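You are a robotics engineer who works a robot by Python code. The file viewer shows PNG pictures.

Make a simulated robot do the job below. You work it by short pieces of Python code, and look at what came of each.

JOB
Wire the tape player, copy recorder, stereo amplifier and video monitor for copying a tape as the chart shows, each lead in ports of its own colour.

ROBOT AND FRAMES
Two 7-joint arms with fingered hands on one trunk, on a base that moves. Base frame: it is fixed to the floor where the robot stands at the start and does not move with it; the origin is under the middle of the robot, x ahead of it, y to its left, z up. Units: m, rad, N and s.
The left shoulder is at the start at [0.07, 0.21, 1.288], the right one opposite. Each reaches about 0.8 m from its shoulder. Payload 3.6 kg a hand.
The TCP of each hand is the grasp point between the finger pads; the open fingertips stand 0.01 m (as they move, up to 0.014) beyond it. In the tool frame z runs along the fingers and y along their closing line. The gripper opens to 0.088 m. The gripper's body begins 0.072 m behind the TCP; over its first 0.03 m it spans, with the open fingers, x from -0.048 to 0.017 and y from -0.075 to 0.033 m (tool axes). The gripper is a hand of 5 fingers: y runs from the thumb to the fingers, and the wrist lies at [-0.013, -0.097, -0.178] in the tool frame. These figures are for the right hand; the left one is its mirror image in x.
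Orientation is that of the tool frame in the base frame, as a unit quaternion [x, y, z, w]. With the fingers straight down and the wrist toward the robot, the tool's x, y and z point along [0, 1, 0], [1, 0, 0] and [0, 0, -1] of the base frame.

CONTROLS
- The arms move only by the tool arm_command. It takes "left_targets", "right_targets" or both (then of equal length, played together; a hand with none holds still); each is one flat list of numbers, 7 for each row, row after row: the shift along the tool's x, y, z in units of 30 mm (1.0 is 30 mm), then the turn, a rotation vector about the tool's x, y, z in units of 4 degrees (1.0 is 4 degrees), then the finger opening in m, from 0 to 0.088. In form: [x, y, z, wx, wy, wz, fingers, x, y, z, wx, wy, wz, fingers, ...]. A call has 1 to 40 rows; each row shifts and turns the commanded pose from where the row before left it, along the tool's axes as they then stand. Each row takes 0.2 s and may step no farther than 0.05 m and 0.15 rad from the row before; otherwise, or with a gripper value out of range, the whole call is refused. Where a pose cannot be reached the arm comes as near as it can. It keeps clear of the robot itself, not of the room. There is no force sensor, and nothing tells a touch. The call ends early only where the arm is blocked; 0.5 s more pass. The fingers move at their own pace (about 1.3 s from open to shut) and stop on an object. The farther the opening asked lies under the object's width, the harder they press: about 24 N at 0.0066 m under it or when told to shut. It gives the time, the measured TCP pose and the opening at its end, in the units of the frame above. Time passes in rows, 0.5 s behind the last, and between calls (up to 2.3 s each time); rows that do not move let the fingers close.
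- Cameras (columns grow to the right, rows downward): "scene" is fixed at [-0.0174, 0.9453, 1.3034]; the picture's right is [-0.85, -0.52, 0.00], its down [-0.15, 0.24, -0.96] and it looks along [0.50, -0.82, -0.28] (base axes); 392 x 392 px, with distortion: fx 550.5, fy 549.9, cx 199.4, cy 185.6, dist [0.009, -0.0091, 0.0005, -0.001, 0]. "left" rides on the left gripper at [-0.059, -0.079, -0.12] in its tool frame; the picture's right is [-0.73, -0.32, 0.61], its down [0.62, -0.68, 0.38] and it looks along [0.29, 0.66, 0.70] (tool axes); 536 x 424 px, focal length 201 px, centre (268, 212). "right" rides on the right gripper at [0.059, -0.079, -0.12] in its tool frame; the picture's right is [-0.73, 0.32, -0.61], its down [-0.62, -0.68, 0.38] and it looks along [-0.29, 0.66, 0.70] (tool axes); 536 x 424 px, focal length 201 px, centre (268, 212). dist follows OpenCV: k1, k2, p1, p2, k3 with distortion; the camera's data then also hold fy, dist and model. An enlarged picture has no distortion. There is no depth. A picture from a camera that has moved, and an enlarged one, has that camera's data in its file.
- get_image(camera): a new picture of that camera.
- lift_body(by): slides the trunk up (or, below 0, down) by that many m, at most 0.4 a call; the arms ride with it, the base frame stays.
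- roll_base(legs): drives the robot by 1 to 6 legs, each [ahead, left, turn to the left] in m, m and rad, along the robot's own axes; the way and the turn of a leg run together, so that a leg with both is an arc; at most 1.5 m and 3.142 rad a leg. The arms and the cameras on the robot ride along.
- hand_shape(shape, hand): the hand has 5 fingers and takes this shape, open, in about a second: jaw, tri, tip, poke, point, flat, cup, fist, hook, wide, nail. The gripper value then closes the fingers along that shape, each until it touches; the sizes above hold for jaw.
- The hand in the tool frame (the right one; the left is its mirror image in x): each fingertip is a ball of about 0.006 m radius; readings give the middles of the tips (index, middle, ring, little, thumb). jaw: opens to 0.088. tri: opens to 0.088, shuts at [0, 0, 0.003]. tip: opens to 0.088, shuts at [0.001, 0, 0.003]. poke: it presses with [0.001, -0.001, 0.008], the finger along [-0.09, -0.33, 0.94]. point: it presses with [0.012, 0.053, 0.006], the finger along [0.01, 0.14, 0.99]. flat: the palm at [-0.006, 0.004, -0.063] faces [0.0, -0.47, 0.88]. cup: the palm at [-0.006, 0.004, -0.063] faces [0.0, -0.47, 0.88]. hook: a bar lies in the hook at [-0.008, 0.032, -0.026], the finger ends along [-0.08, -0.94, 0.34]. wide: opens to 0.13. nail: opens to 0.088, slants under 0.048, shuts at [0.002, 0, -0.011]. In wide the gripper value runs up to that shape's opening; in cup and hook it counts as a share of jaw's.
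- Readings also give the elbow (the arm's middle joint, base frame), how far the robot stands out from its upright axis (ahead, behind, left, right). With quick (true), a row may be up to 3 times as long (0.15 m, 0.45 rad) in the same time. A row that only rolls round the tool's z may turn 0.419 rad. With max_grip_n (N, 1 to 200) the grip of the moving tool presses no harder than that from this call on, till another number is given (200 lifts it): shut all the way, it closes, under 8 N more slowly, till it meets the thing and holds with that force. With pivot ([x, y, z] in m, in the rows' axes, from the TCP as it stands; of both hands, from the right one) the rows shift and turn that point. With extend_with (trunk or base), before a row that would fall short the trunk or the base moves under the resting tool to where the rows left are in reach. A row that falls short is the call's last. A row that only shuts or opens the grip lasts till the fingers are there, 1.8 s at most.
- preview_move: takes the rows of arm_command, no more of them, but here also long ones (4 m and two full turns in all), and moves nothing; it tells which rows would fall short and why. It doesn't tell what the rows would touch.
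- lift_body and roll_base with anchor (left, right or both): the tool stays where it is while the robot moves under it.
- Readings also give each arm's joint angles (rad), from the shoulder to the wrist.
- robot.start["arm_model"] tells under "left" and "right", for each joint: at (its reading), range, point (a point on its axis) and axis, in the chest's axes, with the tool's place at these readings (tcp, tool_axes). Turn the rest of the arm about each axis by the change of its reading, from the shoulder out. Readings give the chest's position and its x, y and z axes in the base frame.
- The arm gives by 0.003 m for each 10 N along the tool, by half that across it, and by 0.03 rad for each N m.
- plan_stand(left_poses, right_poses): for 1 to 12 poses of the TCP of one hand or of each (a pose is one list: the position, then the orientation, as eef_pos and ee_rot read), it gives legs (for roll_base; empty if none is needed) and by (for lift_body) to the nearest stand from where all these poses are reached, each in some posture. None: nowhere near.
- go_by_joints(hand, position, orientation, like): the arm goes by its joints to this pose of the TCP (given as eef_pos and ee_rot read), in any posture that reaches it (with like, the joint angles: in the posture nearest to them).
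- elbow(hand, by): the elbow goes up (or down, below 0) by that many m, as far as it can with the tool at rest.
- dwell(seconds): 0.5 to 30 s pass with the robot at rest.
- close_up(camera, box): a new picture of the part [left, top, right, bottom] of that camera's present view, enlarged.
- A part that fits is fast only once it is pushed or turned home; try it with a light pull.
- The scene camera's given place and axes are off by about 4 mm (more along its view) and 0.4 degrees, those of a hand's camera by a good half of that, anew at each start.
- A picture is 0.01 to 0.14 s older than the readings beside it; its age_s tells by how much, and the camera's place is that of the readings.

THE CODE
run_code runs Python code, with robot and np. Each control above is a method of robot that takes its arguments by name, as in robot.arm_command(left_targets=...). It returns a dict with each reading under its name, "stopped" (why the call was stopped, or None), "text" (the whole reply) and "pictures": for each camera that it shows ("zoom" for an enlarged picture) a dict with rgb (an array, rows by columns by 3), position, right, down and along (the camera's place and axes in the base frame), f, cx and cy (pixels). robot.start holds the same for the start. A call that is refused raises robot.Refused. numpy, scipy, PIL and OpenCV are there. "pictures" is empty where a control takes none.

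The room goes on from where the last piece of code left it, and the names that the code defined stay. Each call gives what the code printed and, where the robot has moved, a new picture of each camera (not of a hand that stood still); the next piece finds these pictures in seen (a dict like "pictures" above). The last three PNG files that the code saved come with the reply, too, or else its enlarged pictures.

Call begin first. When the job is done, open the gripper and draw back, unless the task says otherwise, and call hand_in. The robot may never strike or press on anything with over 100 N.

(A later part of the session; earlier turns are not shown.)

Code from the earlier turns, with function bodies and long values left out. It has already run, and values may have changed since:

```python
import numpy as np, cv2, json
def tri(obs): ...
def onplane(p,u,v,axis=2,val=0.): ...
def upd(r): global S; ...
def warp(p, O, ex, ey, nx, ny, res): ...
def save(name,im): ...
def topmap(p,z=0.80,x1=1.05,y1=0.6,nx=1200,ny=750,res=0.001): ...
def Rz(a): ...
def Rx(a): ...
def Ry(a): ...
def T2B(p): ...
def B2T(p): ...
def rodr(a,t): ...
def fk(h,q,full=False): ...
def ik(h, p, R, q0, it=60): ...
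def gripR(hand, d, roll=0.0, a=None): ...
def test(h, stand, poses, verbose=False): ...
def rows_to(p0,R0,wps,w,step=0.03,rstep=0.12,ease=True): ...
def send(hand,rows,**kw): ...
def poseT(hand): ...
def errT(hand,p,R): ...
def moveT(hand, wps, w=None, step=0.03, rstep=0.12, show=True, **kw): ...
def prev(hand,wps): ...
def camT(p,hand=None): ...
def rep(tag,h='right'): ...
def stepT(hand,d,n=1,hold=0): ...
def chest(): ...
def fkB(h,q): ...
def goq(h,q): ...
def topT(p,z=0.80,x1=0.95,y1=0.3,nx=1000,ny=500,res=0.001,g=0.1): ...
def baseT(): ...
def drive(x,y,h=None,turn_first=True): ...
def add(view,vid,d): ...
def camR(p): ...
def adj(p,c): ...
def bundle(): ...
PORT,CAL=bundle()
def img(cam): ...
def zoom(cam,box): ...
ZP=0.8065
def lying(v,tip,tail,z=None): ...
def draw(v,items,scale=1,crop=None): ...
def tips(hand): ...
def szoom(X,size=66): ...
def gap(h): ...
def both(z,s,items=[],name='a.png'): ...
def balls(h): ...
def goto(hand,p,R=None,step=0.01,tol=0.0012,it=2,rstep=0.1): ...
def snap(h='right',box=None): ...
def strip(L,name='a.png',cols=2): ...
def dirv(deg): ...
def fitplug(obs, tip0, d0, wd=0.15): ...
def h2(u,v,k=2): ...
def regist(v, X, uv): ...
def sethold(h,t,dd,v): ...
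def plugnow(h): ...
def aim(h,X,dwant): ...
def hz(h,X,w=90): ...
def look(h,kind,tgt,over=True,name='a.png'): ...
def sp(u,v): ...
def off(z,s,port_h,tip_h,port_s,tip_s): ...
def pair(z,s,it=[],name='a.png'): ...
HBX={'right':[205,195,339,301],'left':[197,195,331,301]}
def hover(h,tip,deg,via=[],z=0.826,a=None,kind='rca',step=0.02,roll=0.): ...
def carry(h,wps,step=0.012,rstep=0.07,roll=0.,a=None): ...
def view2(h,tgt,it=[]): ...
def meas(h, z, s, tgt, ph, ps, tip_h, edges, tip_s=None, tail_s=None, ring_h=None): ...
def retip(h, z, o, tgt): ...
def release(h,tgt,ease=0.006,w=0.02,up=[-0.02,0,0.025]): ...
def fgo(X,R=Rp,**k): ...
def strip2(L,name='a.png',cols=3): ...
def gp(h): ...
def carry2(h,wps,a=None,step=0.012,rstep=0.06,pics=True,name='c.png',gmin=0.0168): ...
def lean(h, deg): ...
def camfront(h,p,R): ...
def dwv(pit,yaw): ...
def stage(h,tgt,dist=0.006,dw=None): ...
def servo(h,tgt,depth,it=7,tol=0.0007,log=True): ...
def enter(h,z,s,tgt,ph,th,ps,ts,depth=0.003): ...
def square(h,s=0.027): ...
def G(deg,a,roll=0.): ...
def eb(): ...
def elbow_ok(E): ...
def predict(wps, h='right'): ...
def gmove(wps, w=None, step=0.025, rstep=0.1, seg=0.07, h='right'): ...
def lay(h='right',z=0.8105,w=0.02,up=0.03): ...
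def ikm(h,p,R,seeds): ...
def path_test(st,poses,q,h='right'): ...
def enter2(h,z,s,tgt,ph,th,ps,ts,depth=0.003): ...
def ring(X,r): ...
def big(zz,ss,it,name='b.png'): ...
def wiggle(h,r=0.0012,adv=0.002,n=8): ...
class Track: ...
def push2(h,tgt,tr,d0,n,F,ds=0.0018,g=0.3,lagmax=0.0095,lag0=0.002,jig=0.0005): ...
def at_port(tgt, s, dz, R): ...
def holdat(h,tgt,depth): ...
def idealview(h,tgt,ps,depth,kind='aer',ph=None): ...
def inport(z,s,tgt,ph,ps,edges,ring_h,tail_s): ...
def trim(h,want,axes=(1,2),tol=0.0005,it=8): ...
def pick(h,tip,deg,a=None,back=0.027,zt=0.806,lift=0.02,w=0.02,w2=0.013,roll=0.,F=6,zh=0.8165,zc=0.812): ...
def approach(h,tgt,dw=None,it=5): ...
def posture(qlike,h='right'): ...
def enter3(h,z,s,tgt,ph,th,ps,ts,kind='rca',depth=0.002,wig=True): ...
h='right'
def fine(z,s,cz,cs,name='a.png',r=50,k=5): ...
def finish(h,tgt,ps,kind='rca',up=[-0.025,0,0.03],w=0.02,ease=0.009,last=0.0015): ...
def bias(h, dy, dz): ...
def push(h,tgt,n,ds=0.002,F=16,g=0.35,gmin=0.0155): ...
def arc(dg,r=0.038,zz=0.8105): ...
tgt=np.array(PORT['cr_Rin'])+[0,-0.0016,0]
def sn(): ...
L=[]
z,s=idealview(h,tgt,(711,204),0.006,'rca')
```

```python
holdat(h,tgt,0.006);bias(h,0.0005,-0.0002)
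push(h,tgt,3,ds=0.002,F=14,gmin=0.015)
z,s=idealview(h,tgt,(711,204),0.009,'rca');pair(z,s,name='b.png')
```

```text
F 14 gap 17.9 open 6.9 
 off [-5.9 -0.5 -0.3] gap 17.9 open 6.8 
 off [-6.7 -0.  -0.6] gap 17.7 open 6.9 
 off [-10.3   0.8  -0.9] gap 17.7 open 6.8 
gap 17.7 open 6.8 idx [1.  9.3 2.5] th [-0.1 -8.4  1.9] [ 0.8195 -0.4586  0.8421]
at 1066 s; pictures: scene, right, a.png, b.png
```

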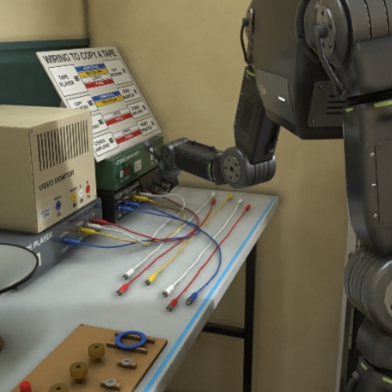

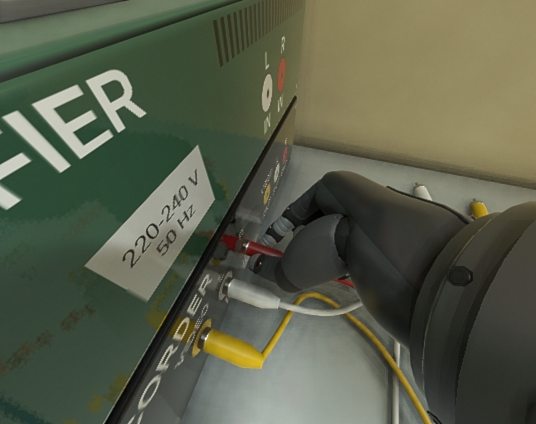

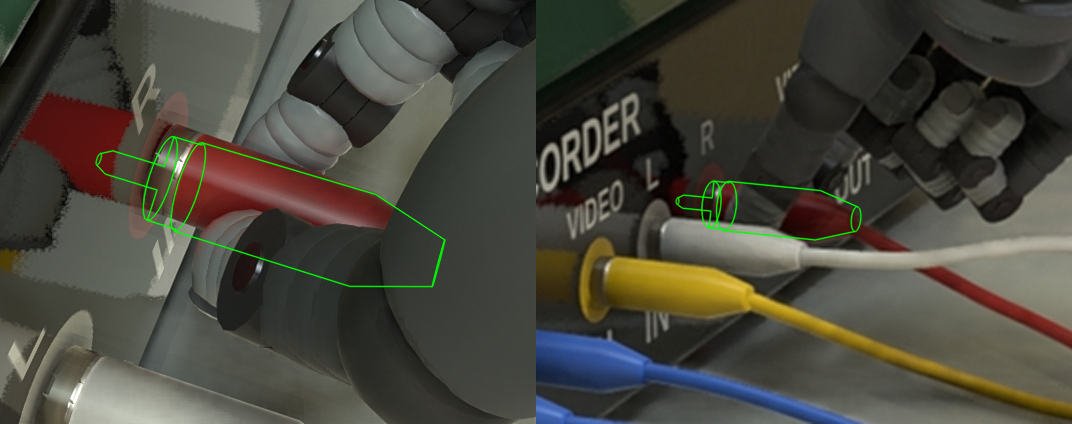

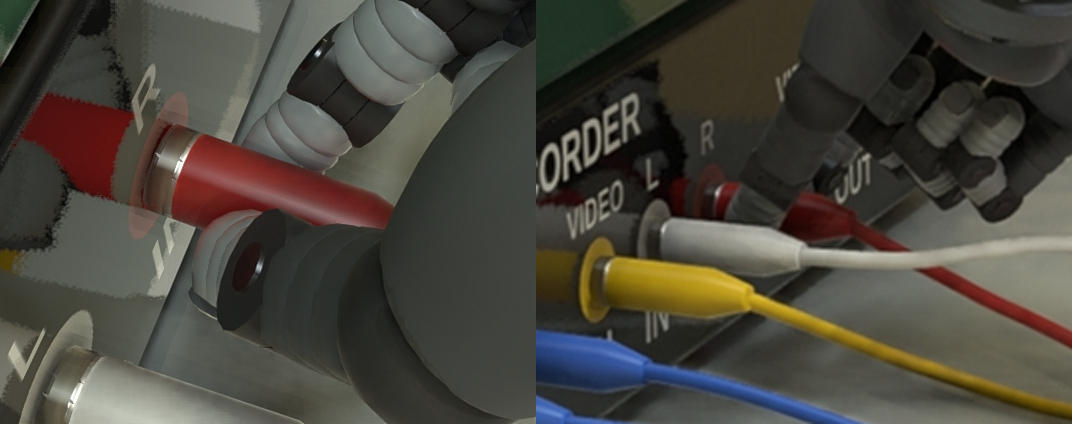

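```python
z,s=finish(h,tgt,(711,204),w=0.018,last=0.0012,ease=0.010)
gmove([([0.72,-0.48,0.90],G(3,22)),([0.62,-0.42,0.97],G(10,12))],w=0.02)
upd(robot.dwell(seconds=0.5))
sv=zoom('scene',[50,160,290,320]);save('a.png',topT(sv,z=0.803,x1=0.90,y1=0.2,nx=900,ny=450,res=0.001))
sv=zoom('scene',[90,170,250,315]);save('c.png',draw(sv,[],2))
```

```text
[-10.1   1.   -0.5] gap 17.7 open 6.2 idx [1.  9.3 2.5] th [-0.1 -8.4  1.9]
eased [-7.7 -1.   0.7]
at [ 0.619  -0.4196  0.9708] [-1.   0.4  0.8] [ 0.1 -0.1  0. ] elbow [ 0.2606 -0.3476  1.1461] [-1.031, 0.382, 0.922, 2.29, 0.279, -1.412, 1.644]
at 1076 s; pictures: scene, right, b.png, a.png, c.png
```

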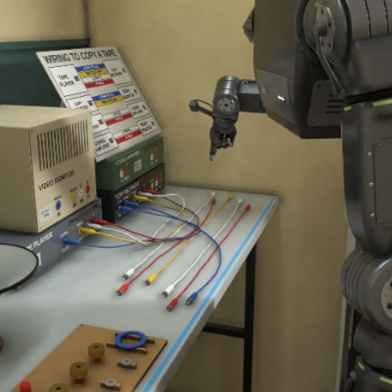

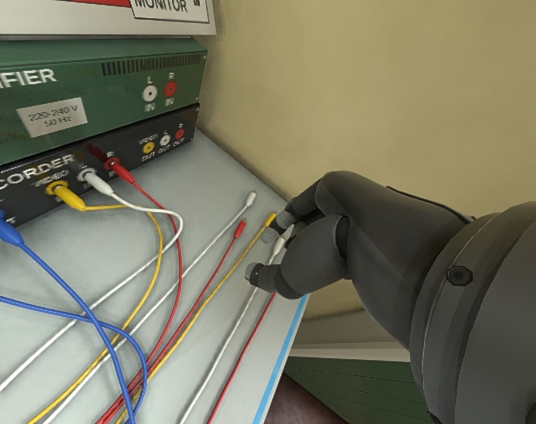

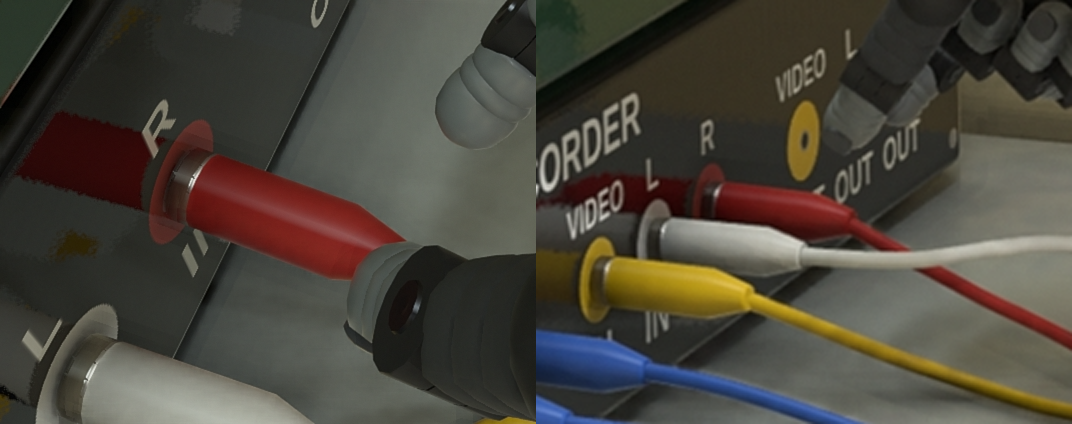

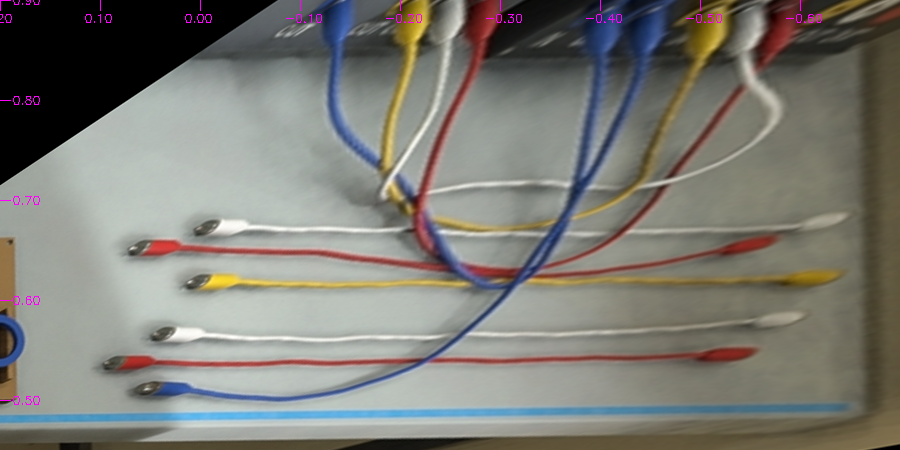

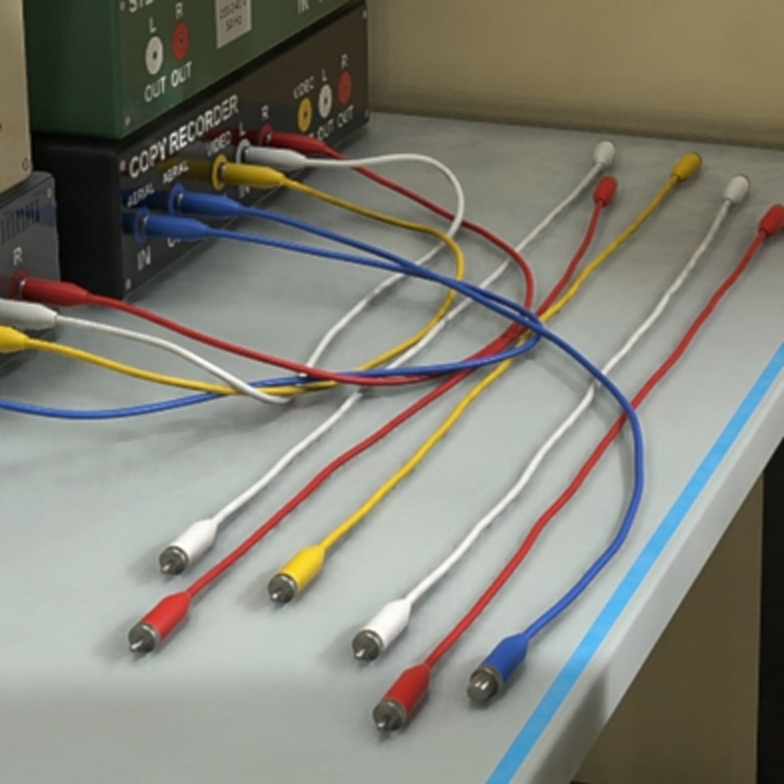

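```python
print(baseT(),poseT('left')[0])
r=drive(0.2,0.3,0.0,turn_first=False);print(r['stopped'],poseT(h)[0],chest()[0]);eb()
for k in ('mon_A','mon_V','mon_L','mon_R'): print(k,PORT[k])
predict([([0.55,-0.1,0.93],G(30,25)),([0.615,0.0,0.86],G(90,36)),([0.615,-0.005,0.806],G(90,36)),([0.68,-0.02,0.88],G(45,36)),([0.81,-0.105,0.932],G(0,33)),([0.81,-0.169,0.932],G(0,33,0.15)),([0.81,-0.04,0.932],G(0,33))])
```

```text
[0.2533 0.0263 0.4561] [0.2148 0.4015 0.5225]
base [ 0.2014  0.3064 -0.0169] [0.267, 0.267, 0.389, 0.604]
None [ 0.3207 -0.2611  0.9709] [0.1254 0.3427 1.305 ]
elbow [ 0.0329 -0.035   1.1486] [-1.033, 0.382, 0.923, 2.29, 0.284, -1.41, 1.642]
mon_A [ 0.8437 -0.0399  0.9293]
mon_V [ 0.844  -0.1046  0.9293]
mon_L [ 0.8459 -0.1371  0.9286]
mon_R [ 0.8458 -0.1686  0.9288]
  pred [ 0.55 -0.1   0.93] q [-0.64  0.65  0.28  2.23  0.14 -1.06  1.5 ] err 0.000 elbow [ 0.14 -0.09  1.1 ] 
  pred [0.615 0.    0.86 ] q [ 1.05  1.23 -2.02  1.62  0.92  0.21  1.13] err 0.000 elbow [ 0.36 -0.19  1.23] 
  pred [ 0.615 -0.005  0.806] q [ 0.92  1.09 -2.01  1.4   0.96  0.34  1.11] err 0.000 elbow [ 0.38 -0.17  1.2 ] 
  pred [ 0.68 -0.02  0.88] q [ 0.98  1.16 -1.85  1.81  2.86  0.73 -0.35] err 0.025 elbow [ 0.37 -0.18  1.22] 
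  pred [ 0.81  -0.105  0.932] q [ 0.54  0.58 -0.53  1.33  2.86  1.32 -1.01] err 0.074 elbow [ 0.41 -0.06  1.09] 
  pred [ 0.81  -0.169  0.932] q [ 0.51  0.31  0.18  1.18  2.86  1.13 -1.58] err 0.022 elbow [ 0.43 -0.    1.07] 
  pred [ 0.81  -0.04   0.932] q [ 0.42  0.08 -0.    1.36  2.56  1.27 -1.38] err 0.000 elbow [0.41 0.07 1.04]
at 1079 s; pictures: scene, right, left
```

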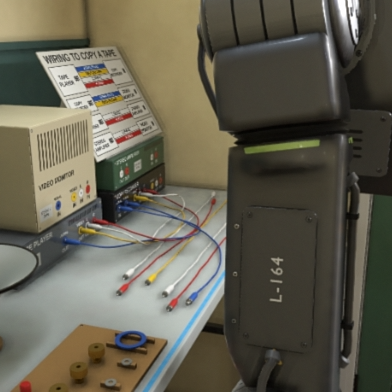

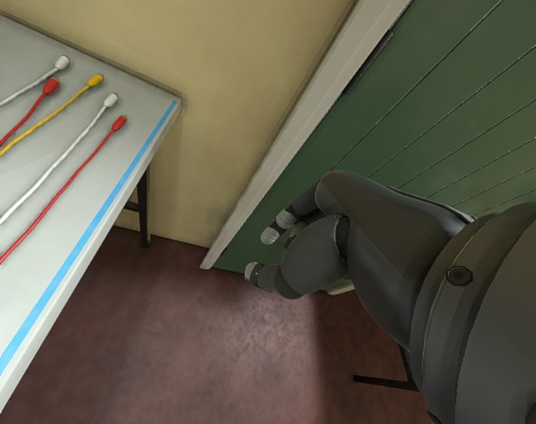

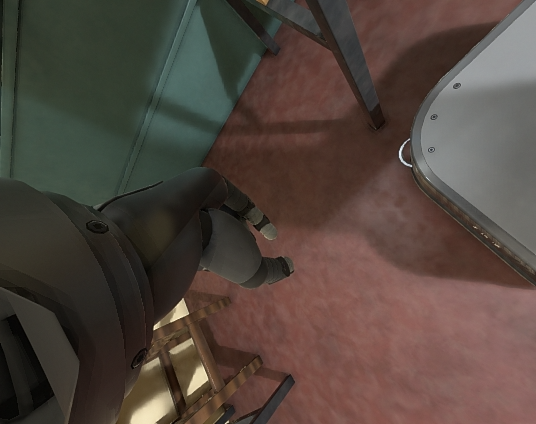

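```python
gmove([([0.45,-0.20,0.95],G(-5,22)),([0.60,-0.08,0.91],G(10,28))],w=0.02)
predict([([0.61,-0.03,0.87],G(50,30)),([0.615,0.0,0.84],G(90,33)),([0.615,-0.005,0.806],G(90,33)),([0.68,-0.02,0.86],G(45,36)),([0.74,-0.06,0.9],G(10,36)),([0.81,-0.105,0.932],G(0,33)),([0.81,-0.169,0.932],G(0,33,0.15)),([0.81,-0.04,0.932],G(0,33))])
upd(robot.dwell(seconds=0.5))
v=img(h);save('a.png',topT(v,z=0.803,x1=0.88,y1=0.2,nx=1000,ny=820,res=0.0005,g=0.05))
```

```text
at [ 0.6015 -0.0789  0.9118] [1.5 1.1 1.8] [0.  0.2 0.1] elbow [ 0.2027 -0.0394  1.0333] [-0.328, 0.459, 0.047, 2.112, -0.211, -1.326, 1.761]
  pred [ 0.61 -0.03  0.87] q [-0.41  0.78 -0.1   1.95  0.17 -0.69  1.47] err 0.000 elbow [ 0.2  -0.12  1.09] 
  pred [0.615 0.    0.84 ] q [ 0.84  1.21 -1.79  1.59  0.9   0.14  1.06] err 0.000 elbow [ 0.35 -0.18  1.21] 
  pred [ 0.615 -0.005  0.806] q [ 0.8   1.13 -1.82  1.45  0.9   0.23  1.07] err 0.000 elbow [ 0.37 -0.17  1.19] 
  pred [ 0.68 -0.02  0.86] q [-0.18  0.45  0.    1.74  0.23 -0.7   1.16] err 0.000 elbow [ 0.24 -0.04  1.03] 
  pred [ 0.74 -0.06  0.9 ] q [ 0.11  0.07  0.16  1.66 -0.43 -1.04  1.52] err 0.000 elbow [0.32 0.07 1.01] 
  pred [ 0.81  -0.105  0.932] q [ 0.44  0.1   0.19  1.32 -0.56 -1.15  1.61] err 0.000 elbow [0.42 0.06 1.04] 
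  pred [ 0.81  -0.169  0.932] q [ 0.52  0.22  0.31  1.19 -0.3  -1.11  1.46] err 0.000 elbow [0.43 0.02 1.06] 
  pred [ 0.81  -0.04   0.932] q [ 0.42 -0.01  0.11  1.38 -0.67 -1.21  1.68] err 0.000 elbow [0.41 0.09 1.04]
at 1086 s; pictures: scene, right, a.png
```

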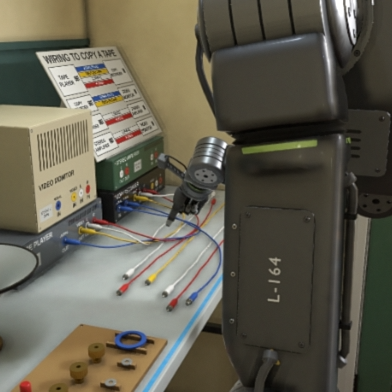

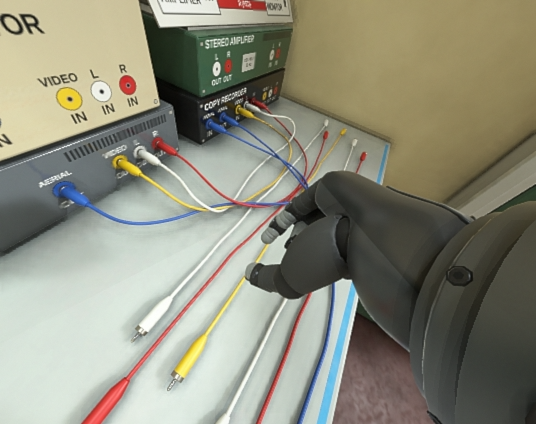

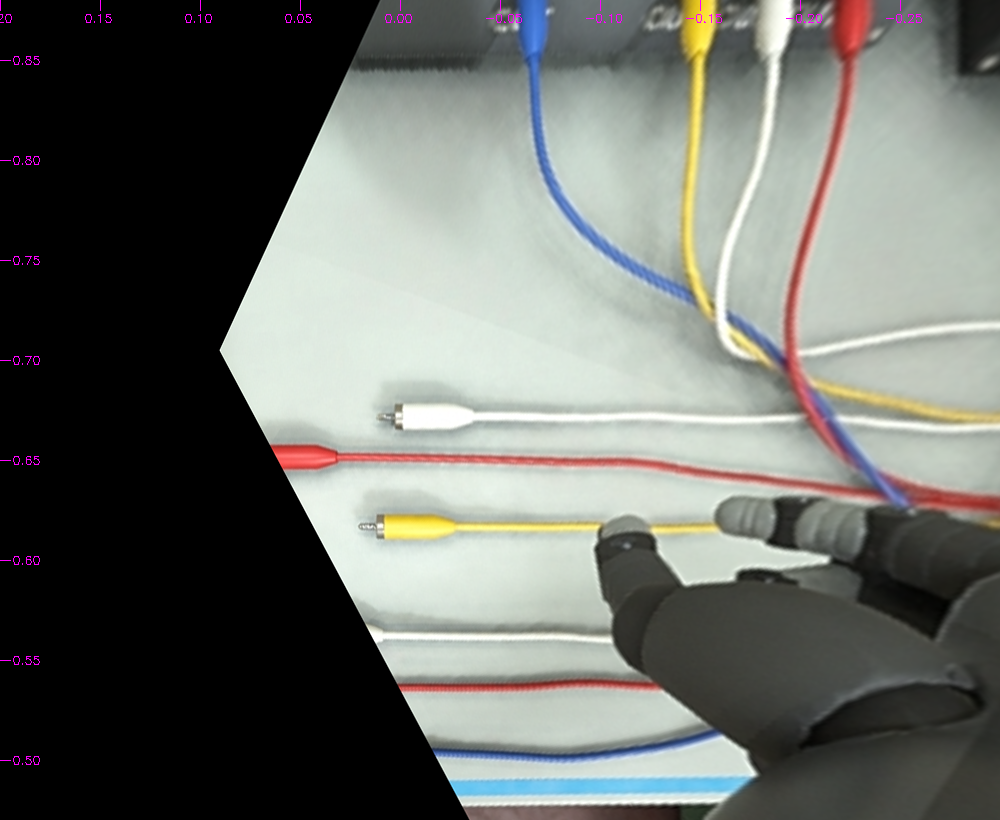

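```python
a,b,d=lying(v,(169,389),(207,335));deg=np.degrees(np.arctan2(d[1],d[0]))
a36=np.radians(36)
g=a-d*0.028
wps=[([0.61,-0.03,0.875],G(50,32)),([g[0],g[1],0.85],G(deg,36)),([g[0],g[1],0.826],G(deg,36))]
prev(h,wps+[([g[0],g[1],0.803],G(deg,36))])
gmove(wps,w=0.02);upd(robot.dwell(seconds=0.5))
z=zoom(h,HBX[h]);s=szoom(g);pair(z,s,[('rca',a,d)]+balls(h))
```

```text
tip [0.6157 0.0193 0.8065] tail [ 0.6146 -0.028   0.8065] len 0.0473 dir deg 88.6
every row is in reach
right fingertips at the last pose, as now bent (base frame): [[0.616, 0.129, 0.799], [0.604, 0.095, 0.828], [0.604, 0.079, 0.827], [0.605, 0.067, 0.826], [0.585, 0.122, 0.799]]
at [ 0.6144 -0.0086  0.8262] [-0.6  0.1  0.2] [ 0.2 -0.2 -0. ] elbow [ 0.3525 -0.179   1.2023] [0.723, 1.19, -1.686, 1.508, 0.709, 0.222, 1.265]
at 1094 s; pictures: scene, right, a.png
```

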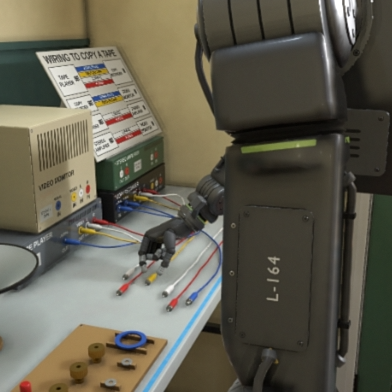

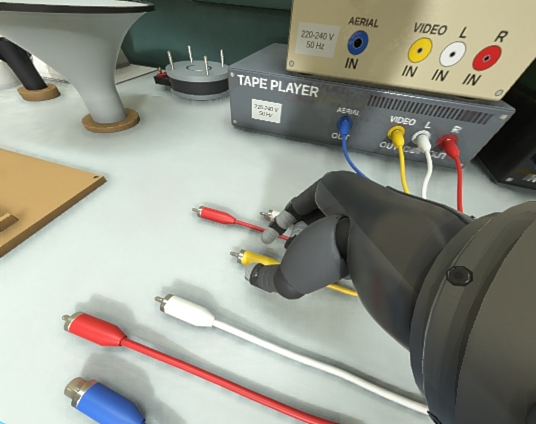

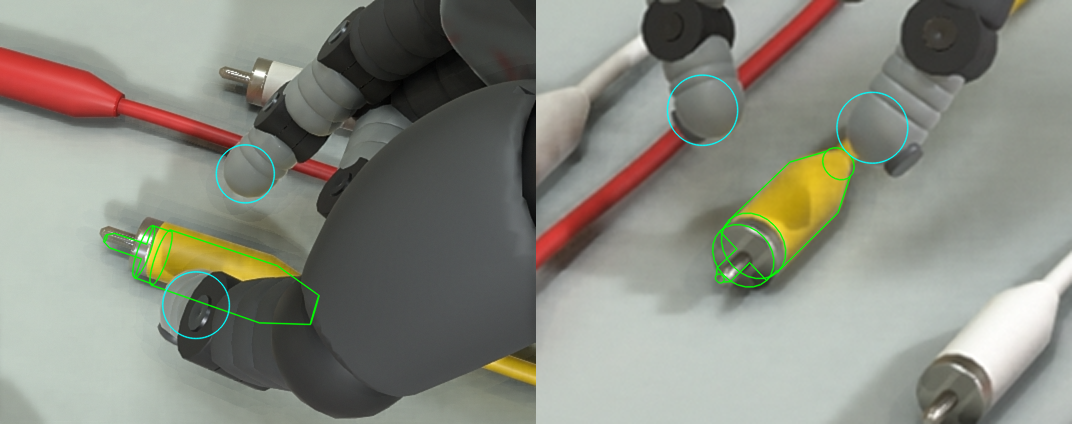

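```python
a=onplane(z,100,231,2,ZP);a2=onplane(s,*sp(722,282),2,ZP);print(a,a2)
a=(a*2+a2)/3
z,s=pick(h,(a[0],a[1]),deg,a=a36,back=0.029,zt=0.802,w=0.02,w2=0.015,F=7,lift=0.016)
```

```text
[0.6169 0.021  0.8065] [0.6147 0.0205 0.8065]
right at [ 0.6152 -0.0079  0.8157] err [-0.3  0.3 -0.8] [0.1 0.3 0.1] [0.723, 1.162, -1.702, 1.466, 0.7, 0.236, 1.279]
near [ 0.6153 -0.0088  0.813 ] gap 27.5 open 13.6 idx [ 0.9 13.3  4. ] th [  0.1 -14.2   2.6]
down [ 0.6171 -0.0083  0.8097] gap 27.7 open 13.9 idx [ 0.9 13.3  4. ] th [  2.  -14.4   3.1] balls [0.807  0.8084]
shut [ 0.6171 -0.0109  0.8096] gap 17.9 open 2.2 idx [3.2 8.7 5.1] th [ 2.3 -9.1  3. ] balls [0.8074 0.8085]
up [ 0.6173 -0.0081  0.8244] gap 19.8 open 1.3 idx [0.9 9.4 4.9] th [  1.6 -10.3   3.5]
at 1100 s; pictures: scene, right, b.png
```

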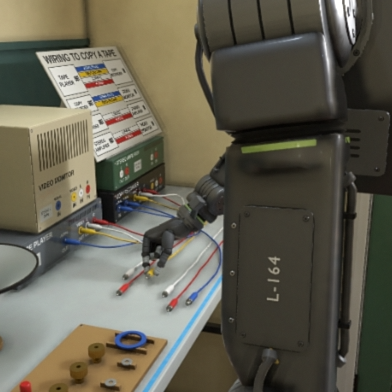

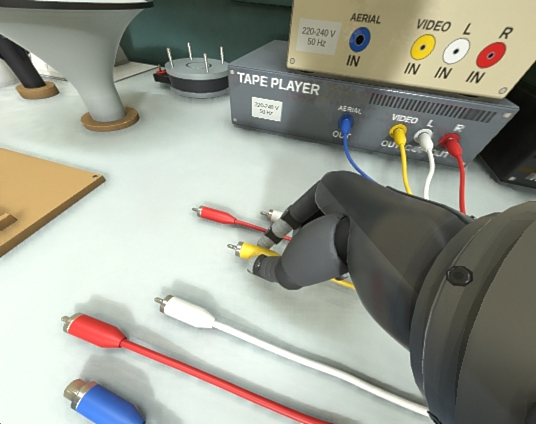

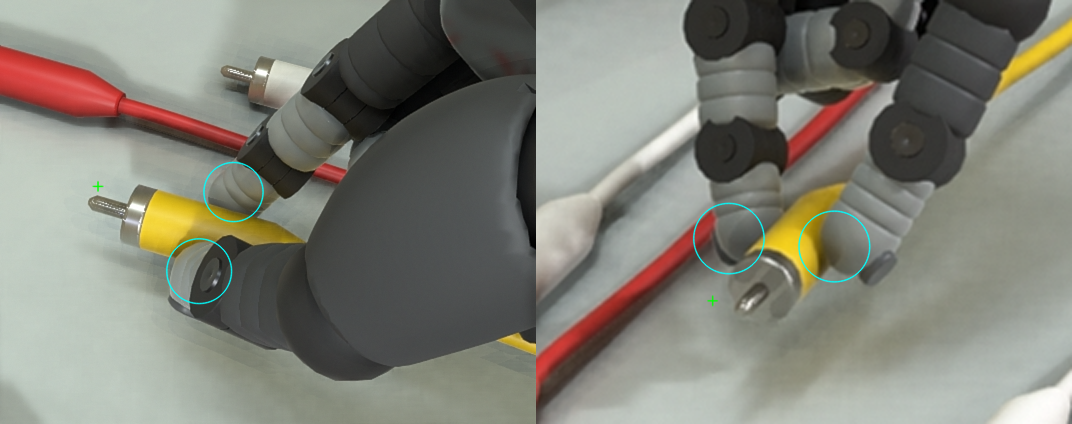

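```python
ok=carry2(h,[([0.65,0.0,0.832],68,0,a36),([0.695,-0.005,0.835],42,0,a36),([0.735,-0.015,0.835],15,0,a36)],step=0.01,rstep=0.07)
upd(robot.dwell(seconds=0.5));eb()
z=zoom(h,HBX[h]);s=szoom(poseT(h)[0]);pair(z,s,balls(h))
```

```text
[0.6484 0.0001 0.8334] 68 gap 18.4 open 3.7  [-0.119, 0.901, -0.443, 1.641, 0.641, -0.295, 1.061]
[ 0.6966 -0.0048  0.8355] 42 gap 18.4 open 2.7  [-0.124, 0.401, -0.07, 1.656, 0.072, -0.67, 1.297]
[ 0.7325 -0.0157  0.8347] 15 gap 18.4 open 2.6  [0.042, 0.122, -0.005, 1.525, -0.487, -0.908, 1.728]
elbow [0.3097 0.0598 1.003 ] [0.042, 0.122, -0.005, 1.527, -0.487, -0.908, 1.728]
at 1107 s; pictures: scene, right, c.png, a.png
```

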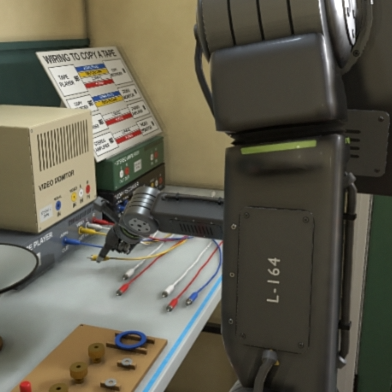

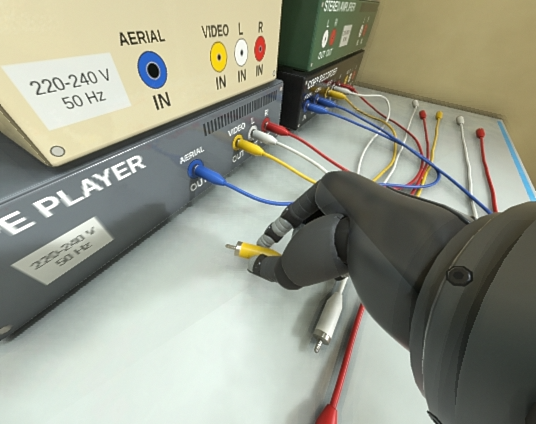

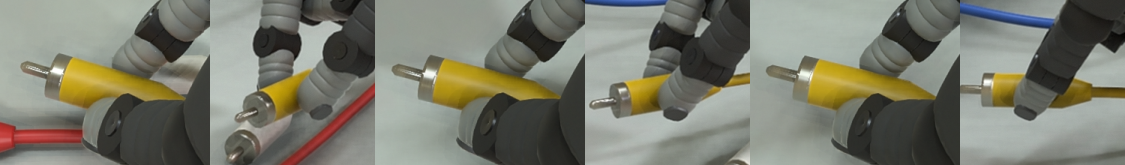

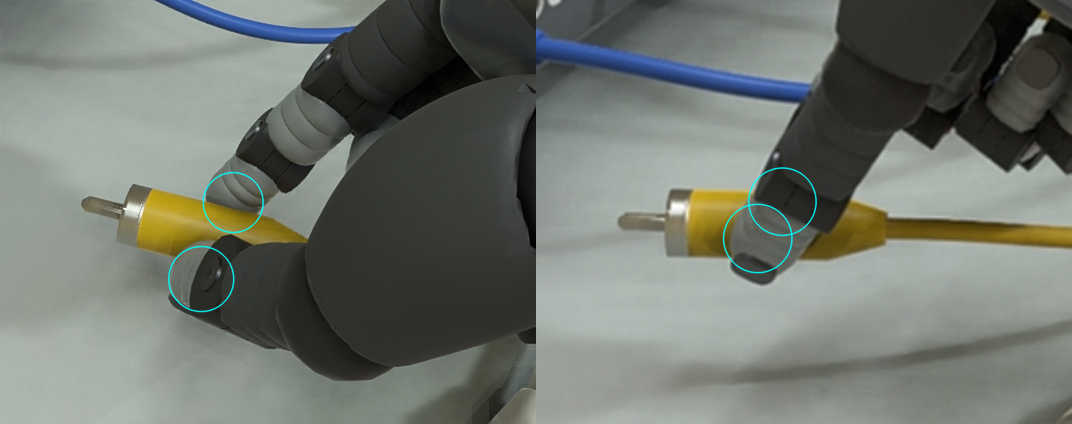

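```python
NRM=dirv(0.3);tgt=np.array(PORT['mon_V'])
ok=carry2(h,[([0.755,-0.05,0.885],6,0,a36),([0.792,-0.102,0.934],-3,0,a36)],step=0.01,rstep=0.07)
upd(robot.dwell(seconds=0.5));eb()
z=hz(h,poseT(h)[0]+[0.028,0,0]);s=szoom(tgt+[-0.02,0,0]);pair(z,s)
```

```text
[ 0.756 -0.05   0.884] 6 gap 18.4 open 2.6  [0.154, 0.225, -0.068, 1.553, -0.454, -1.129, 1.84]
[ 0.7926 -0.1008  0.9333] -3 gap 18.4 open 2.6  [0.344, 0.234, 0.005, 1.449, -0.463, -1.251, 1.82]
elbow [0.3922 0.026  1.0336] [0.344, 0.232, 0.005, 1.449, -0.463, -1.25, 1.822]
at 1112 s; pictures: scene, right, c.png, a.png
```

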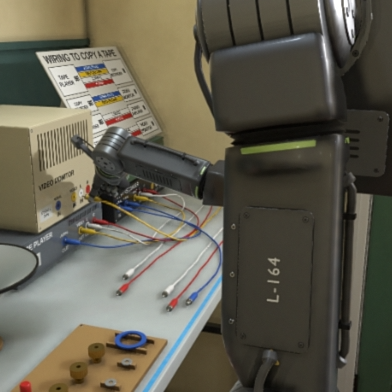

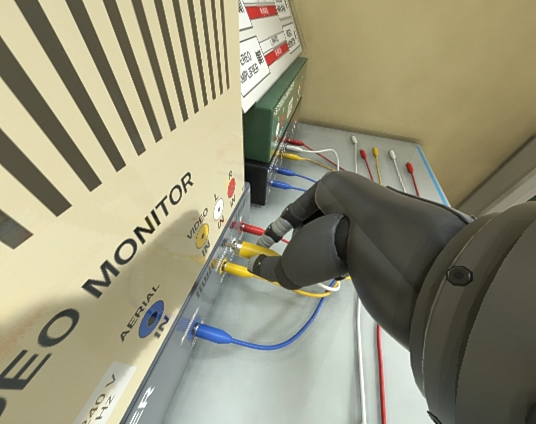

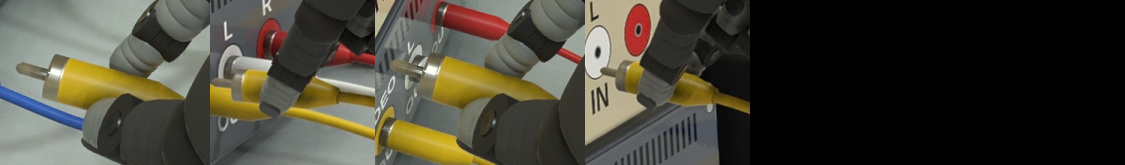

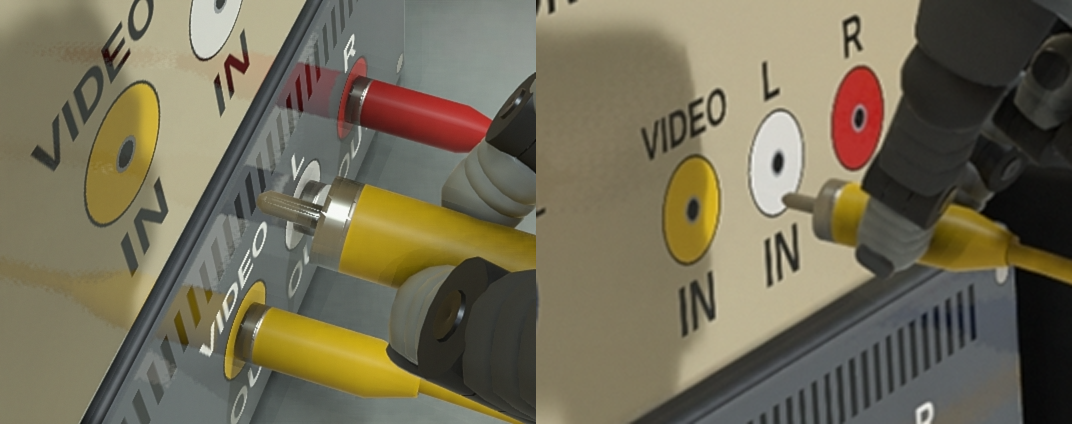

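```python
print(tri([(z,127,152),(s,*sp(693,208))]))
zz,ss,t,dd=meas(h,z,s,tgt,(127,152),(693,208),(258,200),[(380,191),(440,206),(360,279)],(783,199),(1012,250),(352,227))
pair(zz,ss,[('rca',t,dd)]+balls(h),name='b.png')
p1,R1=aim(h,tgt,NRM);print(np.degrees(np.arcsin(R1[0,2])),camfront(h,p1,R1))
```

```text
(array([ 0.845 , -0.106 ,  0.9285]), [0.0, 0.0])
tip [ 0.8216 -0.0999  0.9346] yaw 3.5 pitch 7.3 maxres 1.2
offset [22.4 -4.7 -5.4] axis-mid [ 0.1 -0.9  0. ]
28.506665394851762 0.8332189661618934
at 1112 s; pictures: b.png
```

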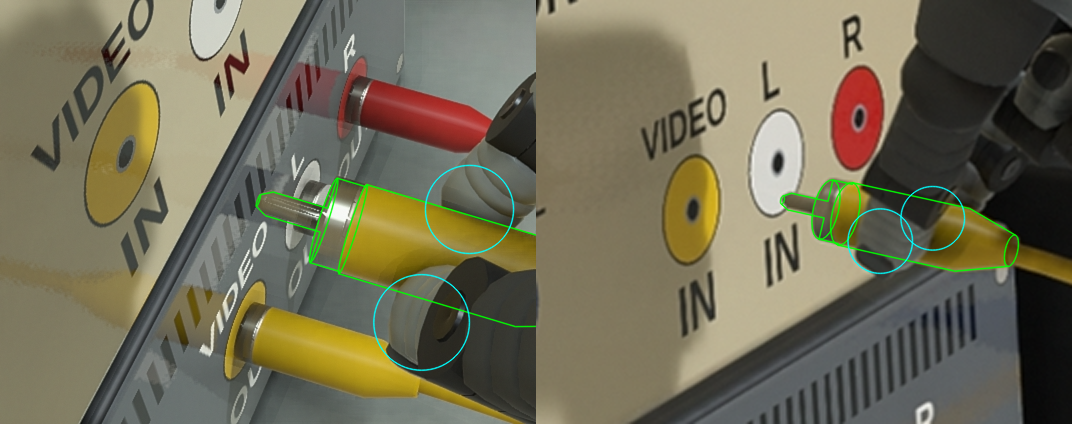

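```python
r=upd(robot.lift_body(by=0.05,anchor='right'));print(r['stopped'],chest()[0],poseT(h)[0],gap(h));eb()
z,s=approach(h,tgt,dw=dwv(2,-0.7),it=3);eb()
fine(z,s,(215,185),(712,208),name='c.png')
```

```text
None [0.1282 0.3444 1.3547] [ 0.7928 -0.1011  0.9333] gap 18.4 open 2.6 idx [1.1 9.  4. ] th [ 1.4 -9.4  3. ]
elbow [0.3903 0.025  1.0816] [0.337, 0.23, -0.024, 1.292, -0.501, -1.119, 1.932]
camera front at touch 0.8297
 off [ 2.8  0.1 -1.5] off [2.5 1.2 1.3] off [2.8 0.6 1.1]
pred off [2.8 0.6 1.1] gap 18.4 open 2.6 idx [1.1 9.  4. ] th [ 1.4 -9.4  3. ]
elbow [0.4293 0.0348 1.1045] [0.489, 0.195, -0.033, 1.089, -0.548, -1.183, 1.948]
at 1118 s; pictures: scene, right, left, a.png, c.png
```

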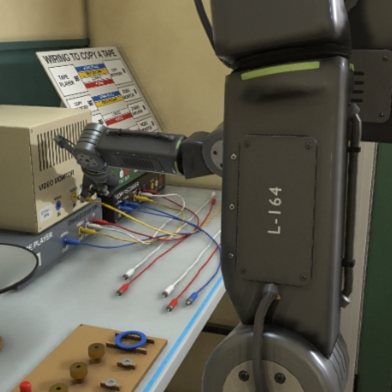

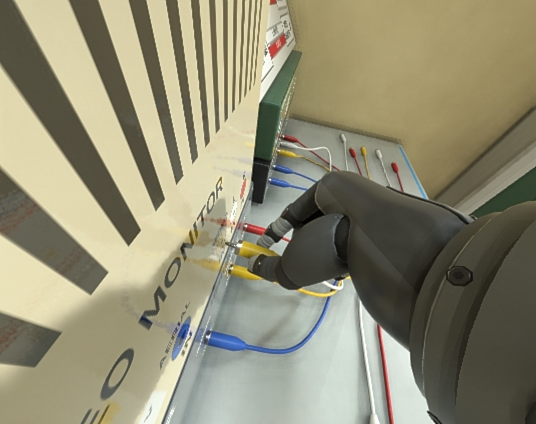

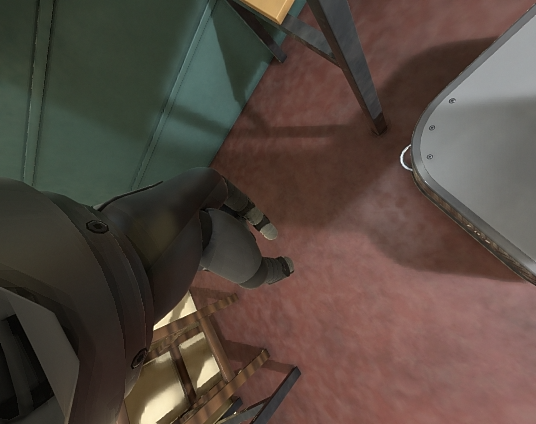

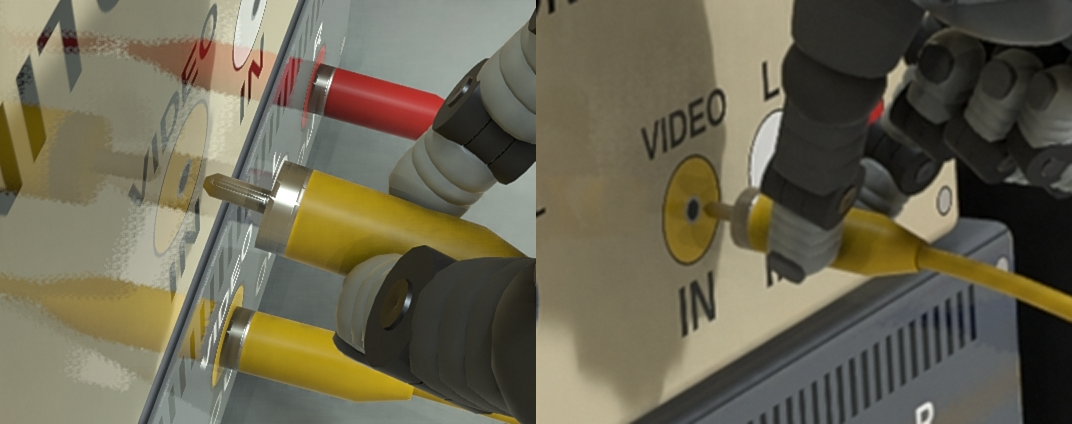

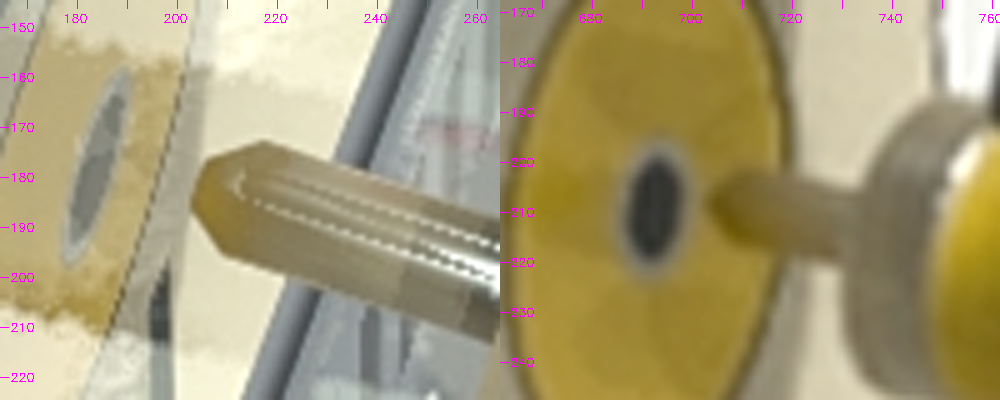

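```python
z,s=enter3(h,z,s,tgt,(184,178),(204.5,182),(692.5,209),(704,207.5),kind='rca',depth=0.003,wig=False)
pair(z,s,name='b.png');print(camfront(h,*poseT(h)))
```

```text
port [ 0.8454 -0.1064  0.9282] [0.0, 0.0] tip [ 0.8425 -0.1061  0.9289] [0.0001, 0.0001] offset mm [ 2.8 -0.3 -0.7]
[-1.7 -3.4 -2.4]
gap 18.8 open 2.2 idx [0.6 9.4 3.9] th [ 1.4 -9.4  3. ] [ 0.8168 -0.1006  0.9312]
0.8312741640233554
at 1119 s; pictures: scene, right, a.png, b.png
```

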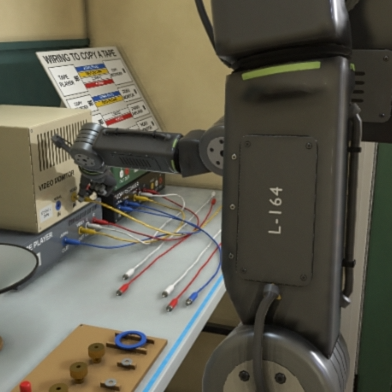

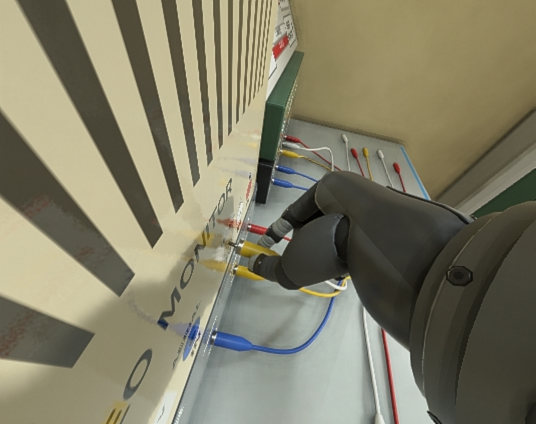

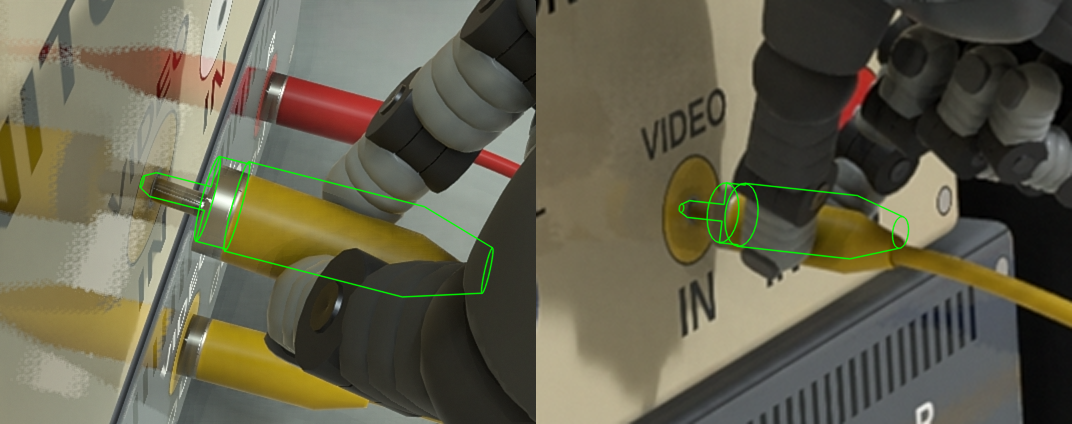

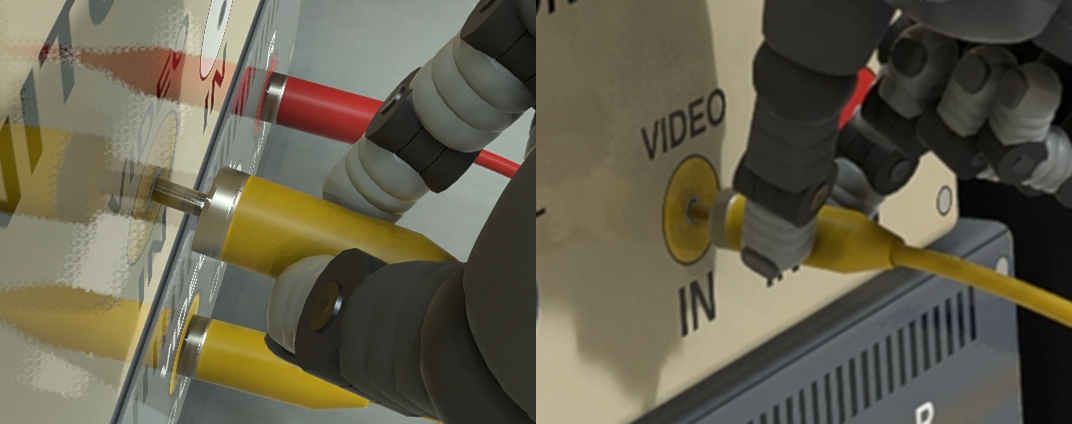

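```python
def inport2(z,s,tgt,ph,ps,edges,ring_h,tail_s,dep=0.003):
    zz=regist(z,tgt,ph);ss=regist(s,tgt,sp(*ps))
    obs=[(zz,'e',0.006,e) for e in edges]+[(zz,'c',0.013,ring_h),(zz,'c',dep,ph),(ss,'c',dep,sp(*ps))]
    if tail_s: obs.append((ss,'c',0.047,sp(*tail_s)))
    t,dd=fitplug(obs,tgt+NRM*dep,NRM,wd=0.4)
    m=np.mean(tips(h),0);sg=(t-m)@dd;lever=sg-(t-tgt)@NRM
    cor=(dd-NRM)*lever
    print('depth %.1f s %.1f'%((t-tgt)@NRM*1000,sg*1000),'move hand dy dz',np.round(cor[1:]*1000,1));return t,dd,cor
t,dd,cor=inport2(z,s,tgt,(156,187),(692.5,209),[(280,185),(340,207),(400,230),(235,264),(265,275)],(236,215),(898,252),dep=0.0023)
stepT(h,[0.0012,cor[1],cor[2]],n=3,hold=2)
z,s=idealview(h,tgt,(692.5,209),0.0035,'rca');pair(z,s,name='b.png')
```

```text
tip [ 0.8459 -0.1046  0.9297] yaw -3.6 pitch 4.6 maxres 1.2
depth 1.9 s 26.6 move hand dy dz [-1.7  2. ]
gap 18.5 open 0.3 idx [-0.1  8.9  4.9] th [ 0.4 -9.5  2.7] [ 0.818  -0.1034  0.9318]
at 1120 s; pictures: scene, a.png, b.png
```

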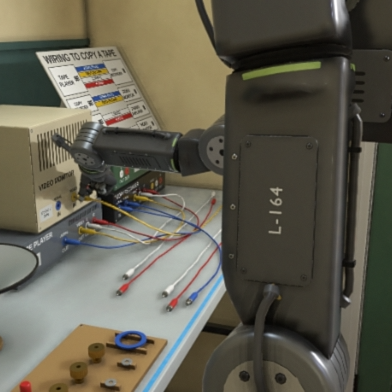

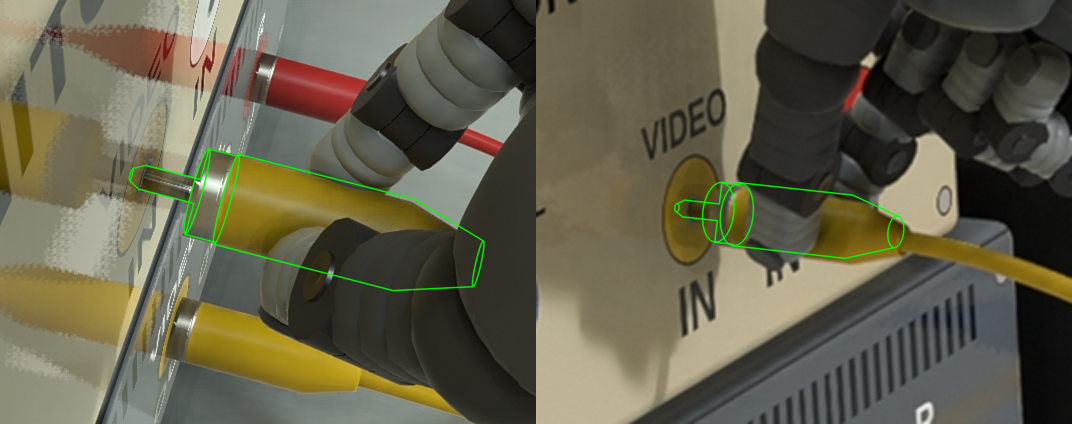

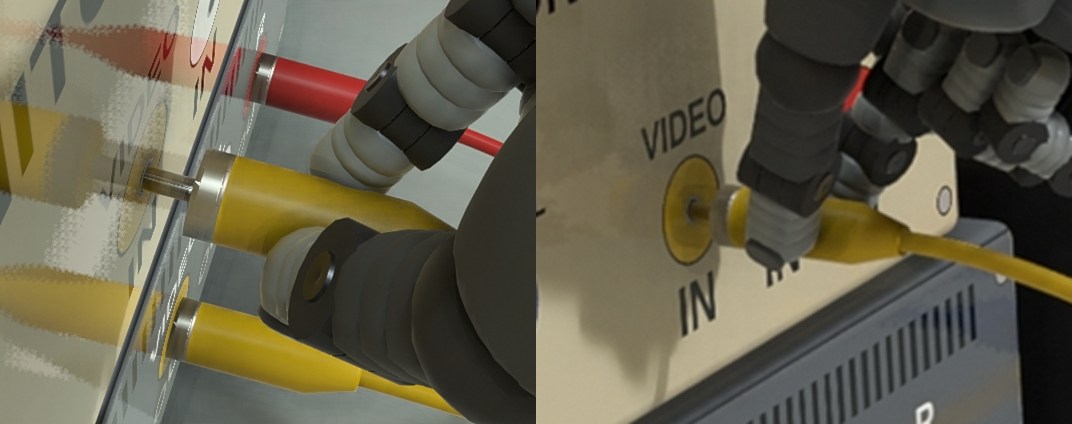

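```python
holdat(h,tgt,0.003);bias(h,0.0004,0.0008)
push(h,tgt,2,ds=0.002,F=None,gmin=0.0165)
z,s=idealview(h,tgt,(692.5,209),0.006,'rca');pair(z,s,name='b.png');print(camfront(h,*poseT(h)))
```

```text
off [-3.6  1.2 -0.4] gap 18.2 open 0.3 
 off [-6.4  1.8  0.1] gap 17.7 open 0.3 
gap 17.7 open 0.3 idx [-0.1  8.9  4.9] th [-0.4 -8.4  1.3] [ 0.8214 -0.1048  0.9326]
0.8361280455080251
at 1121 s; pictures: scene, right, a.png, b.png
```

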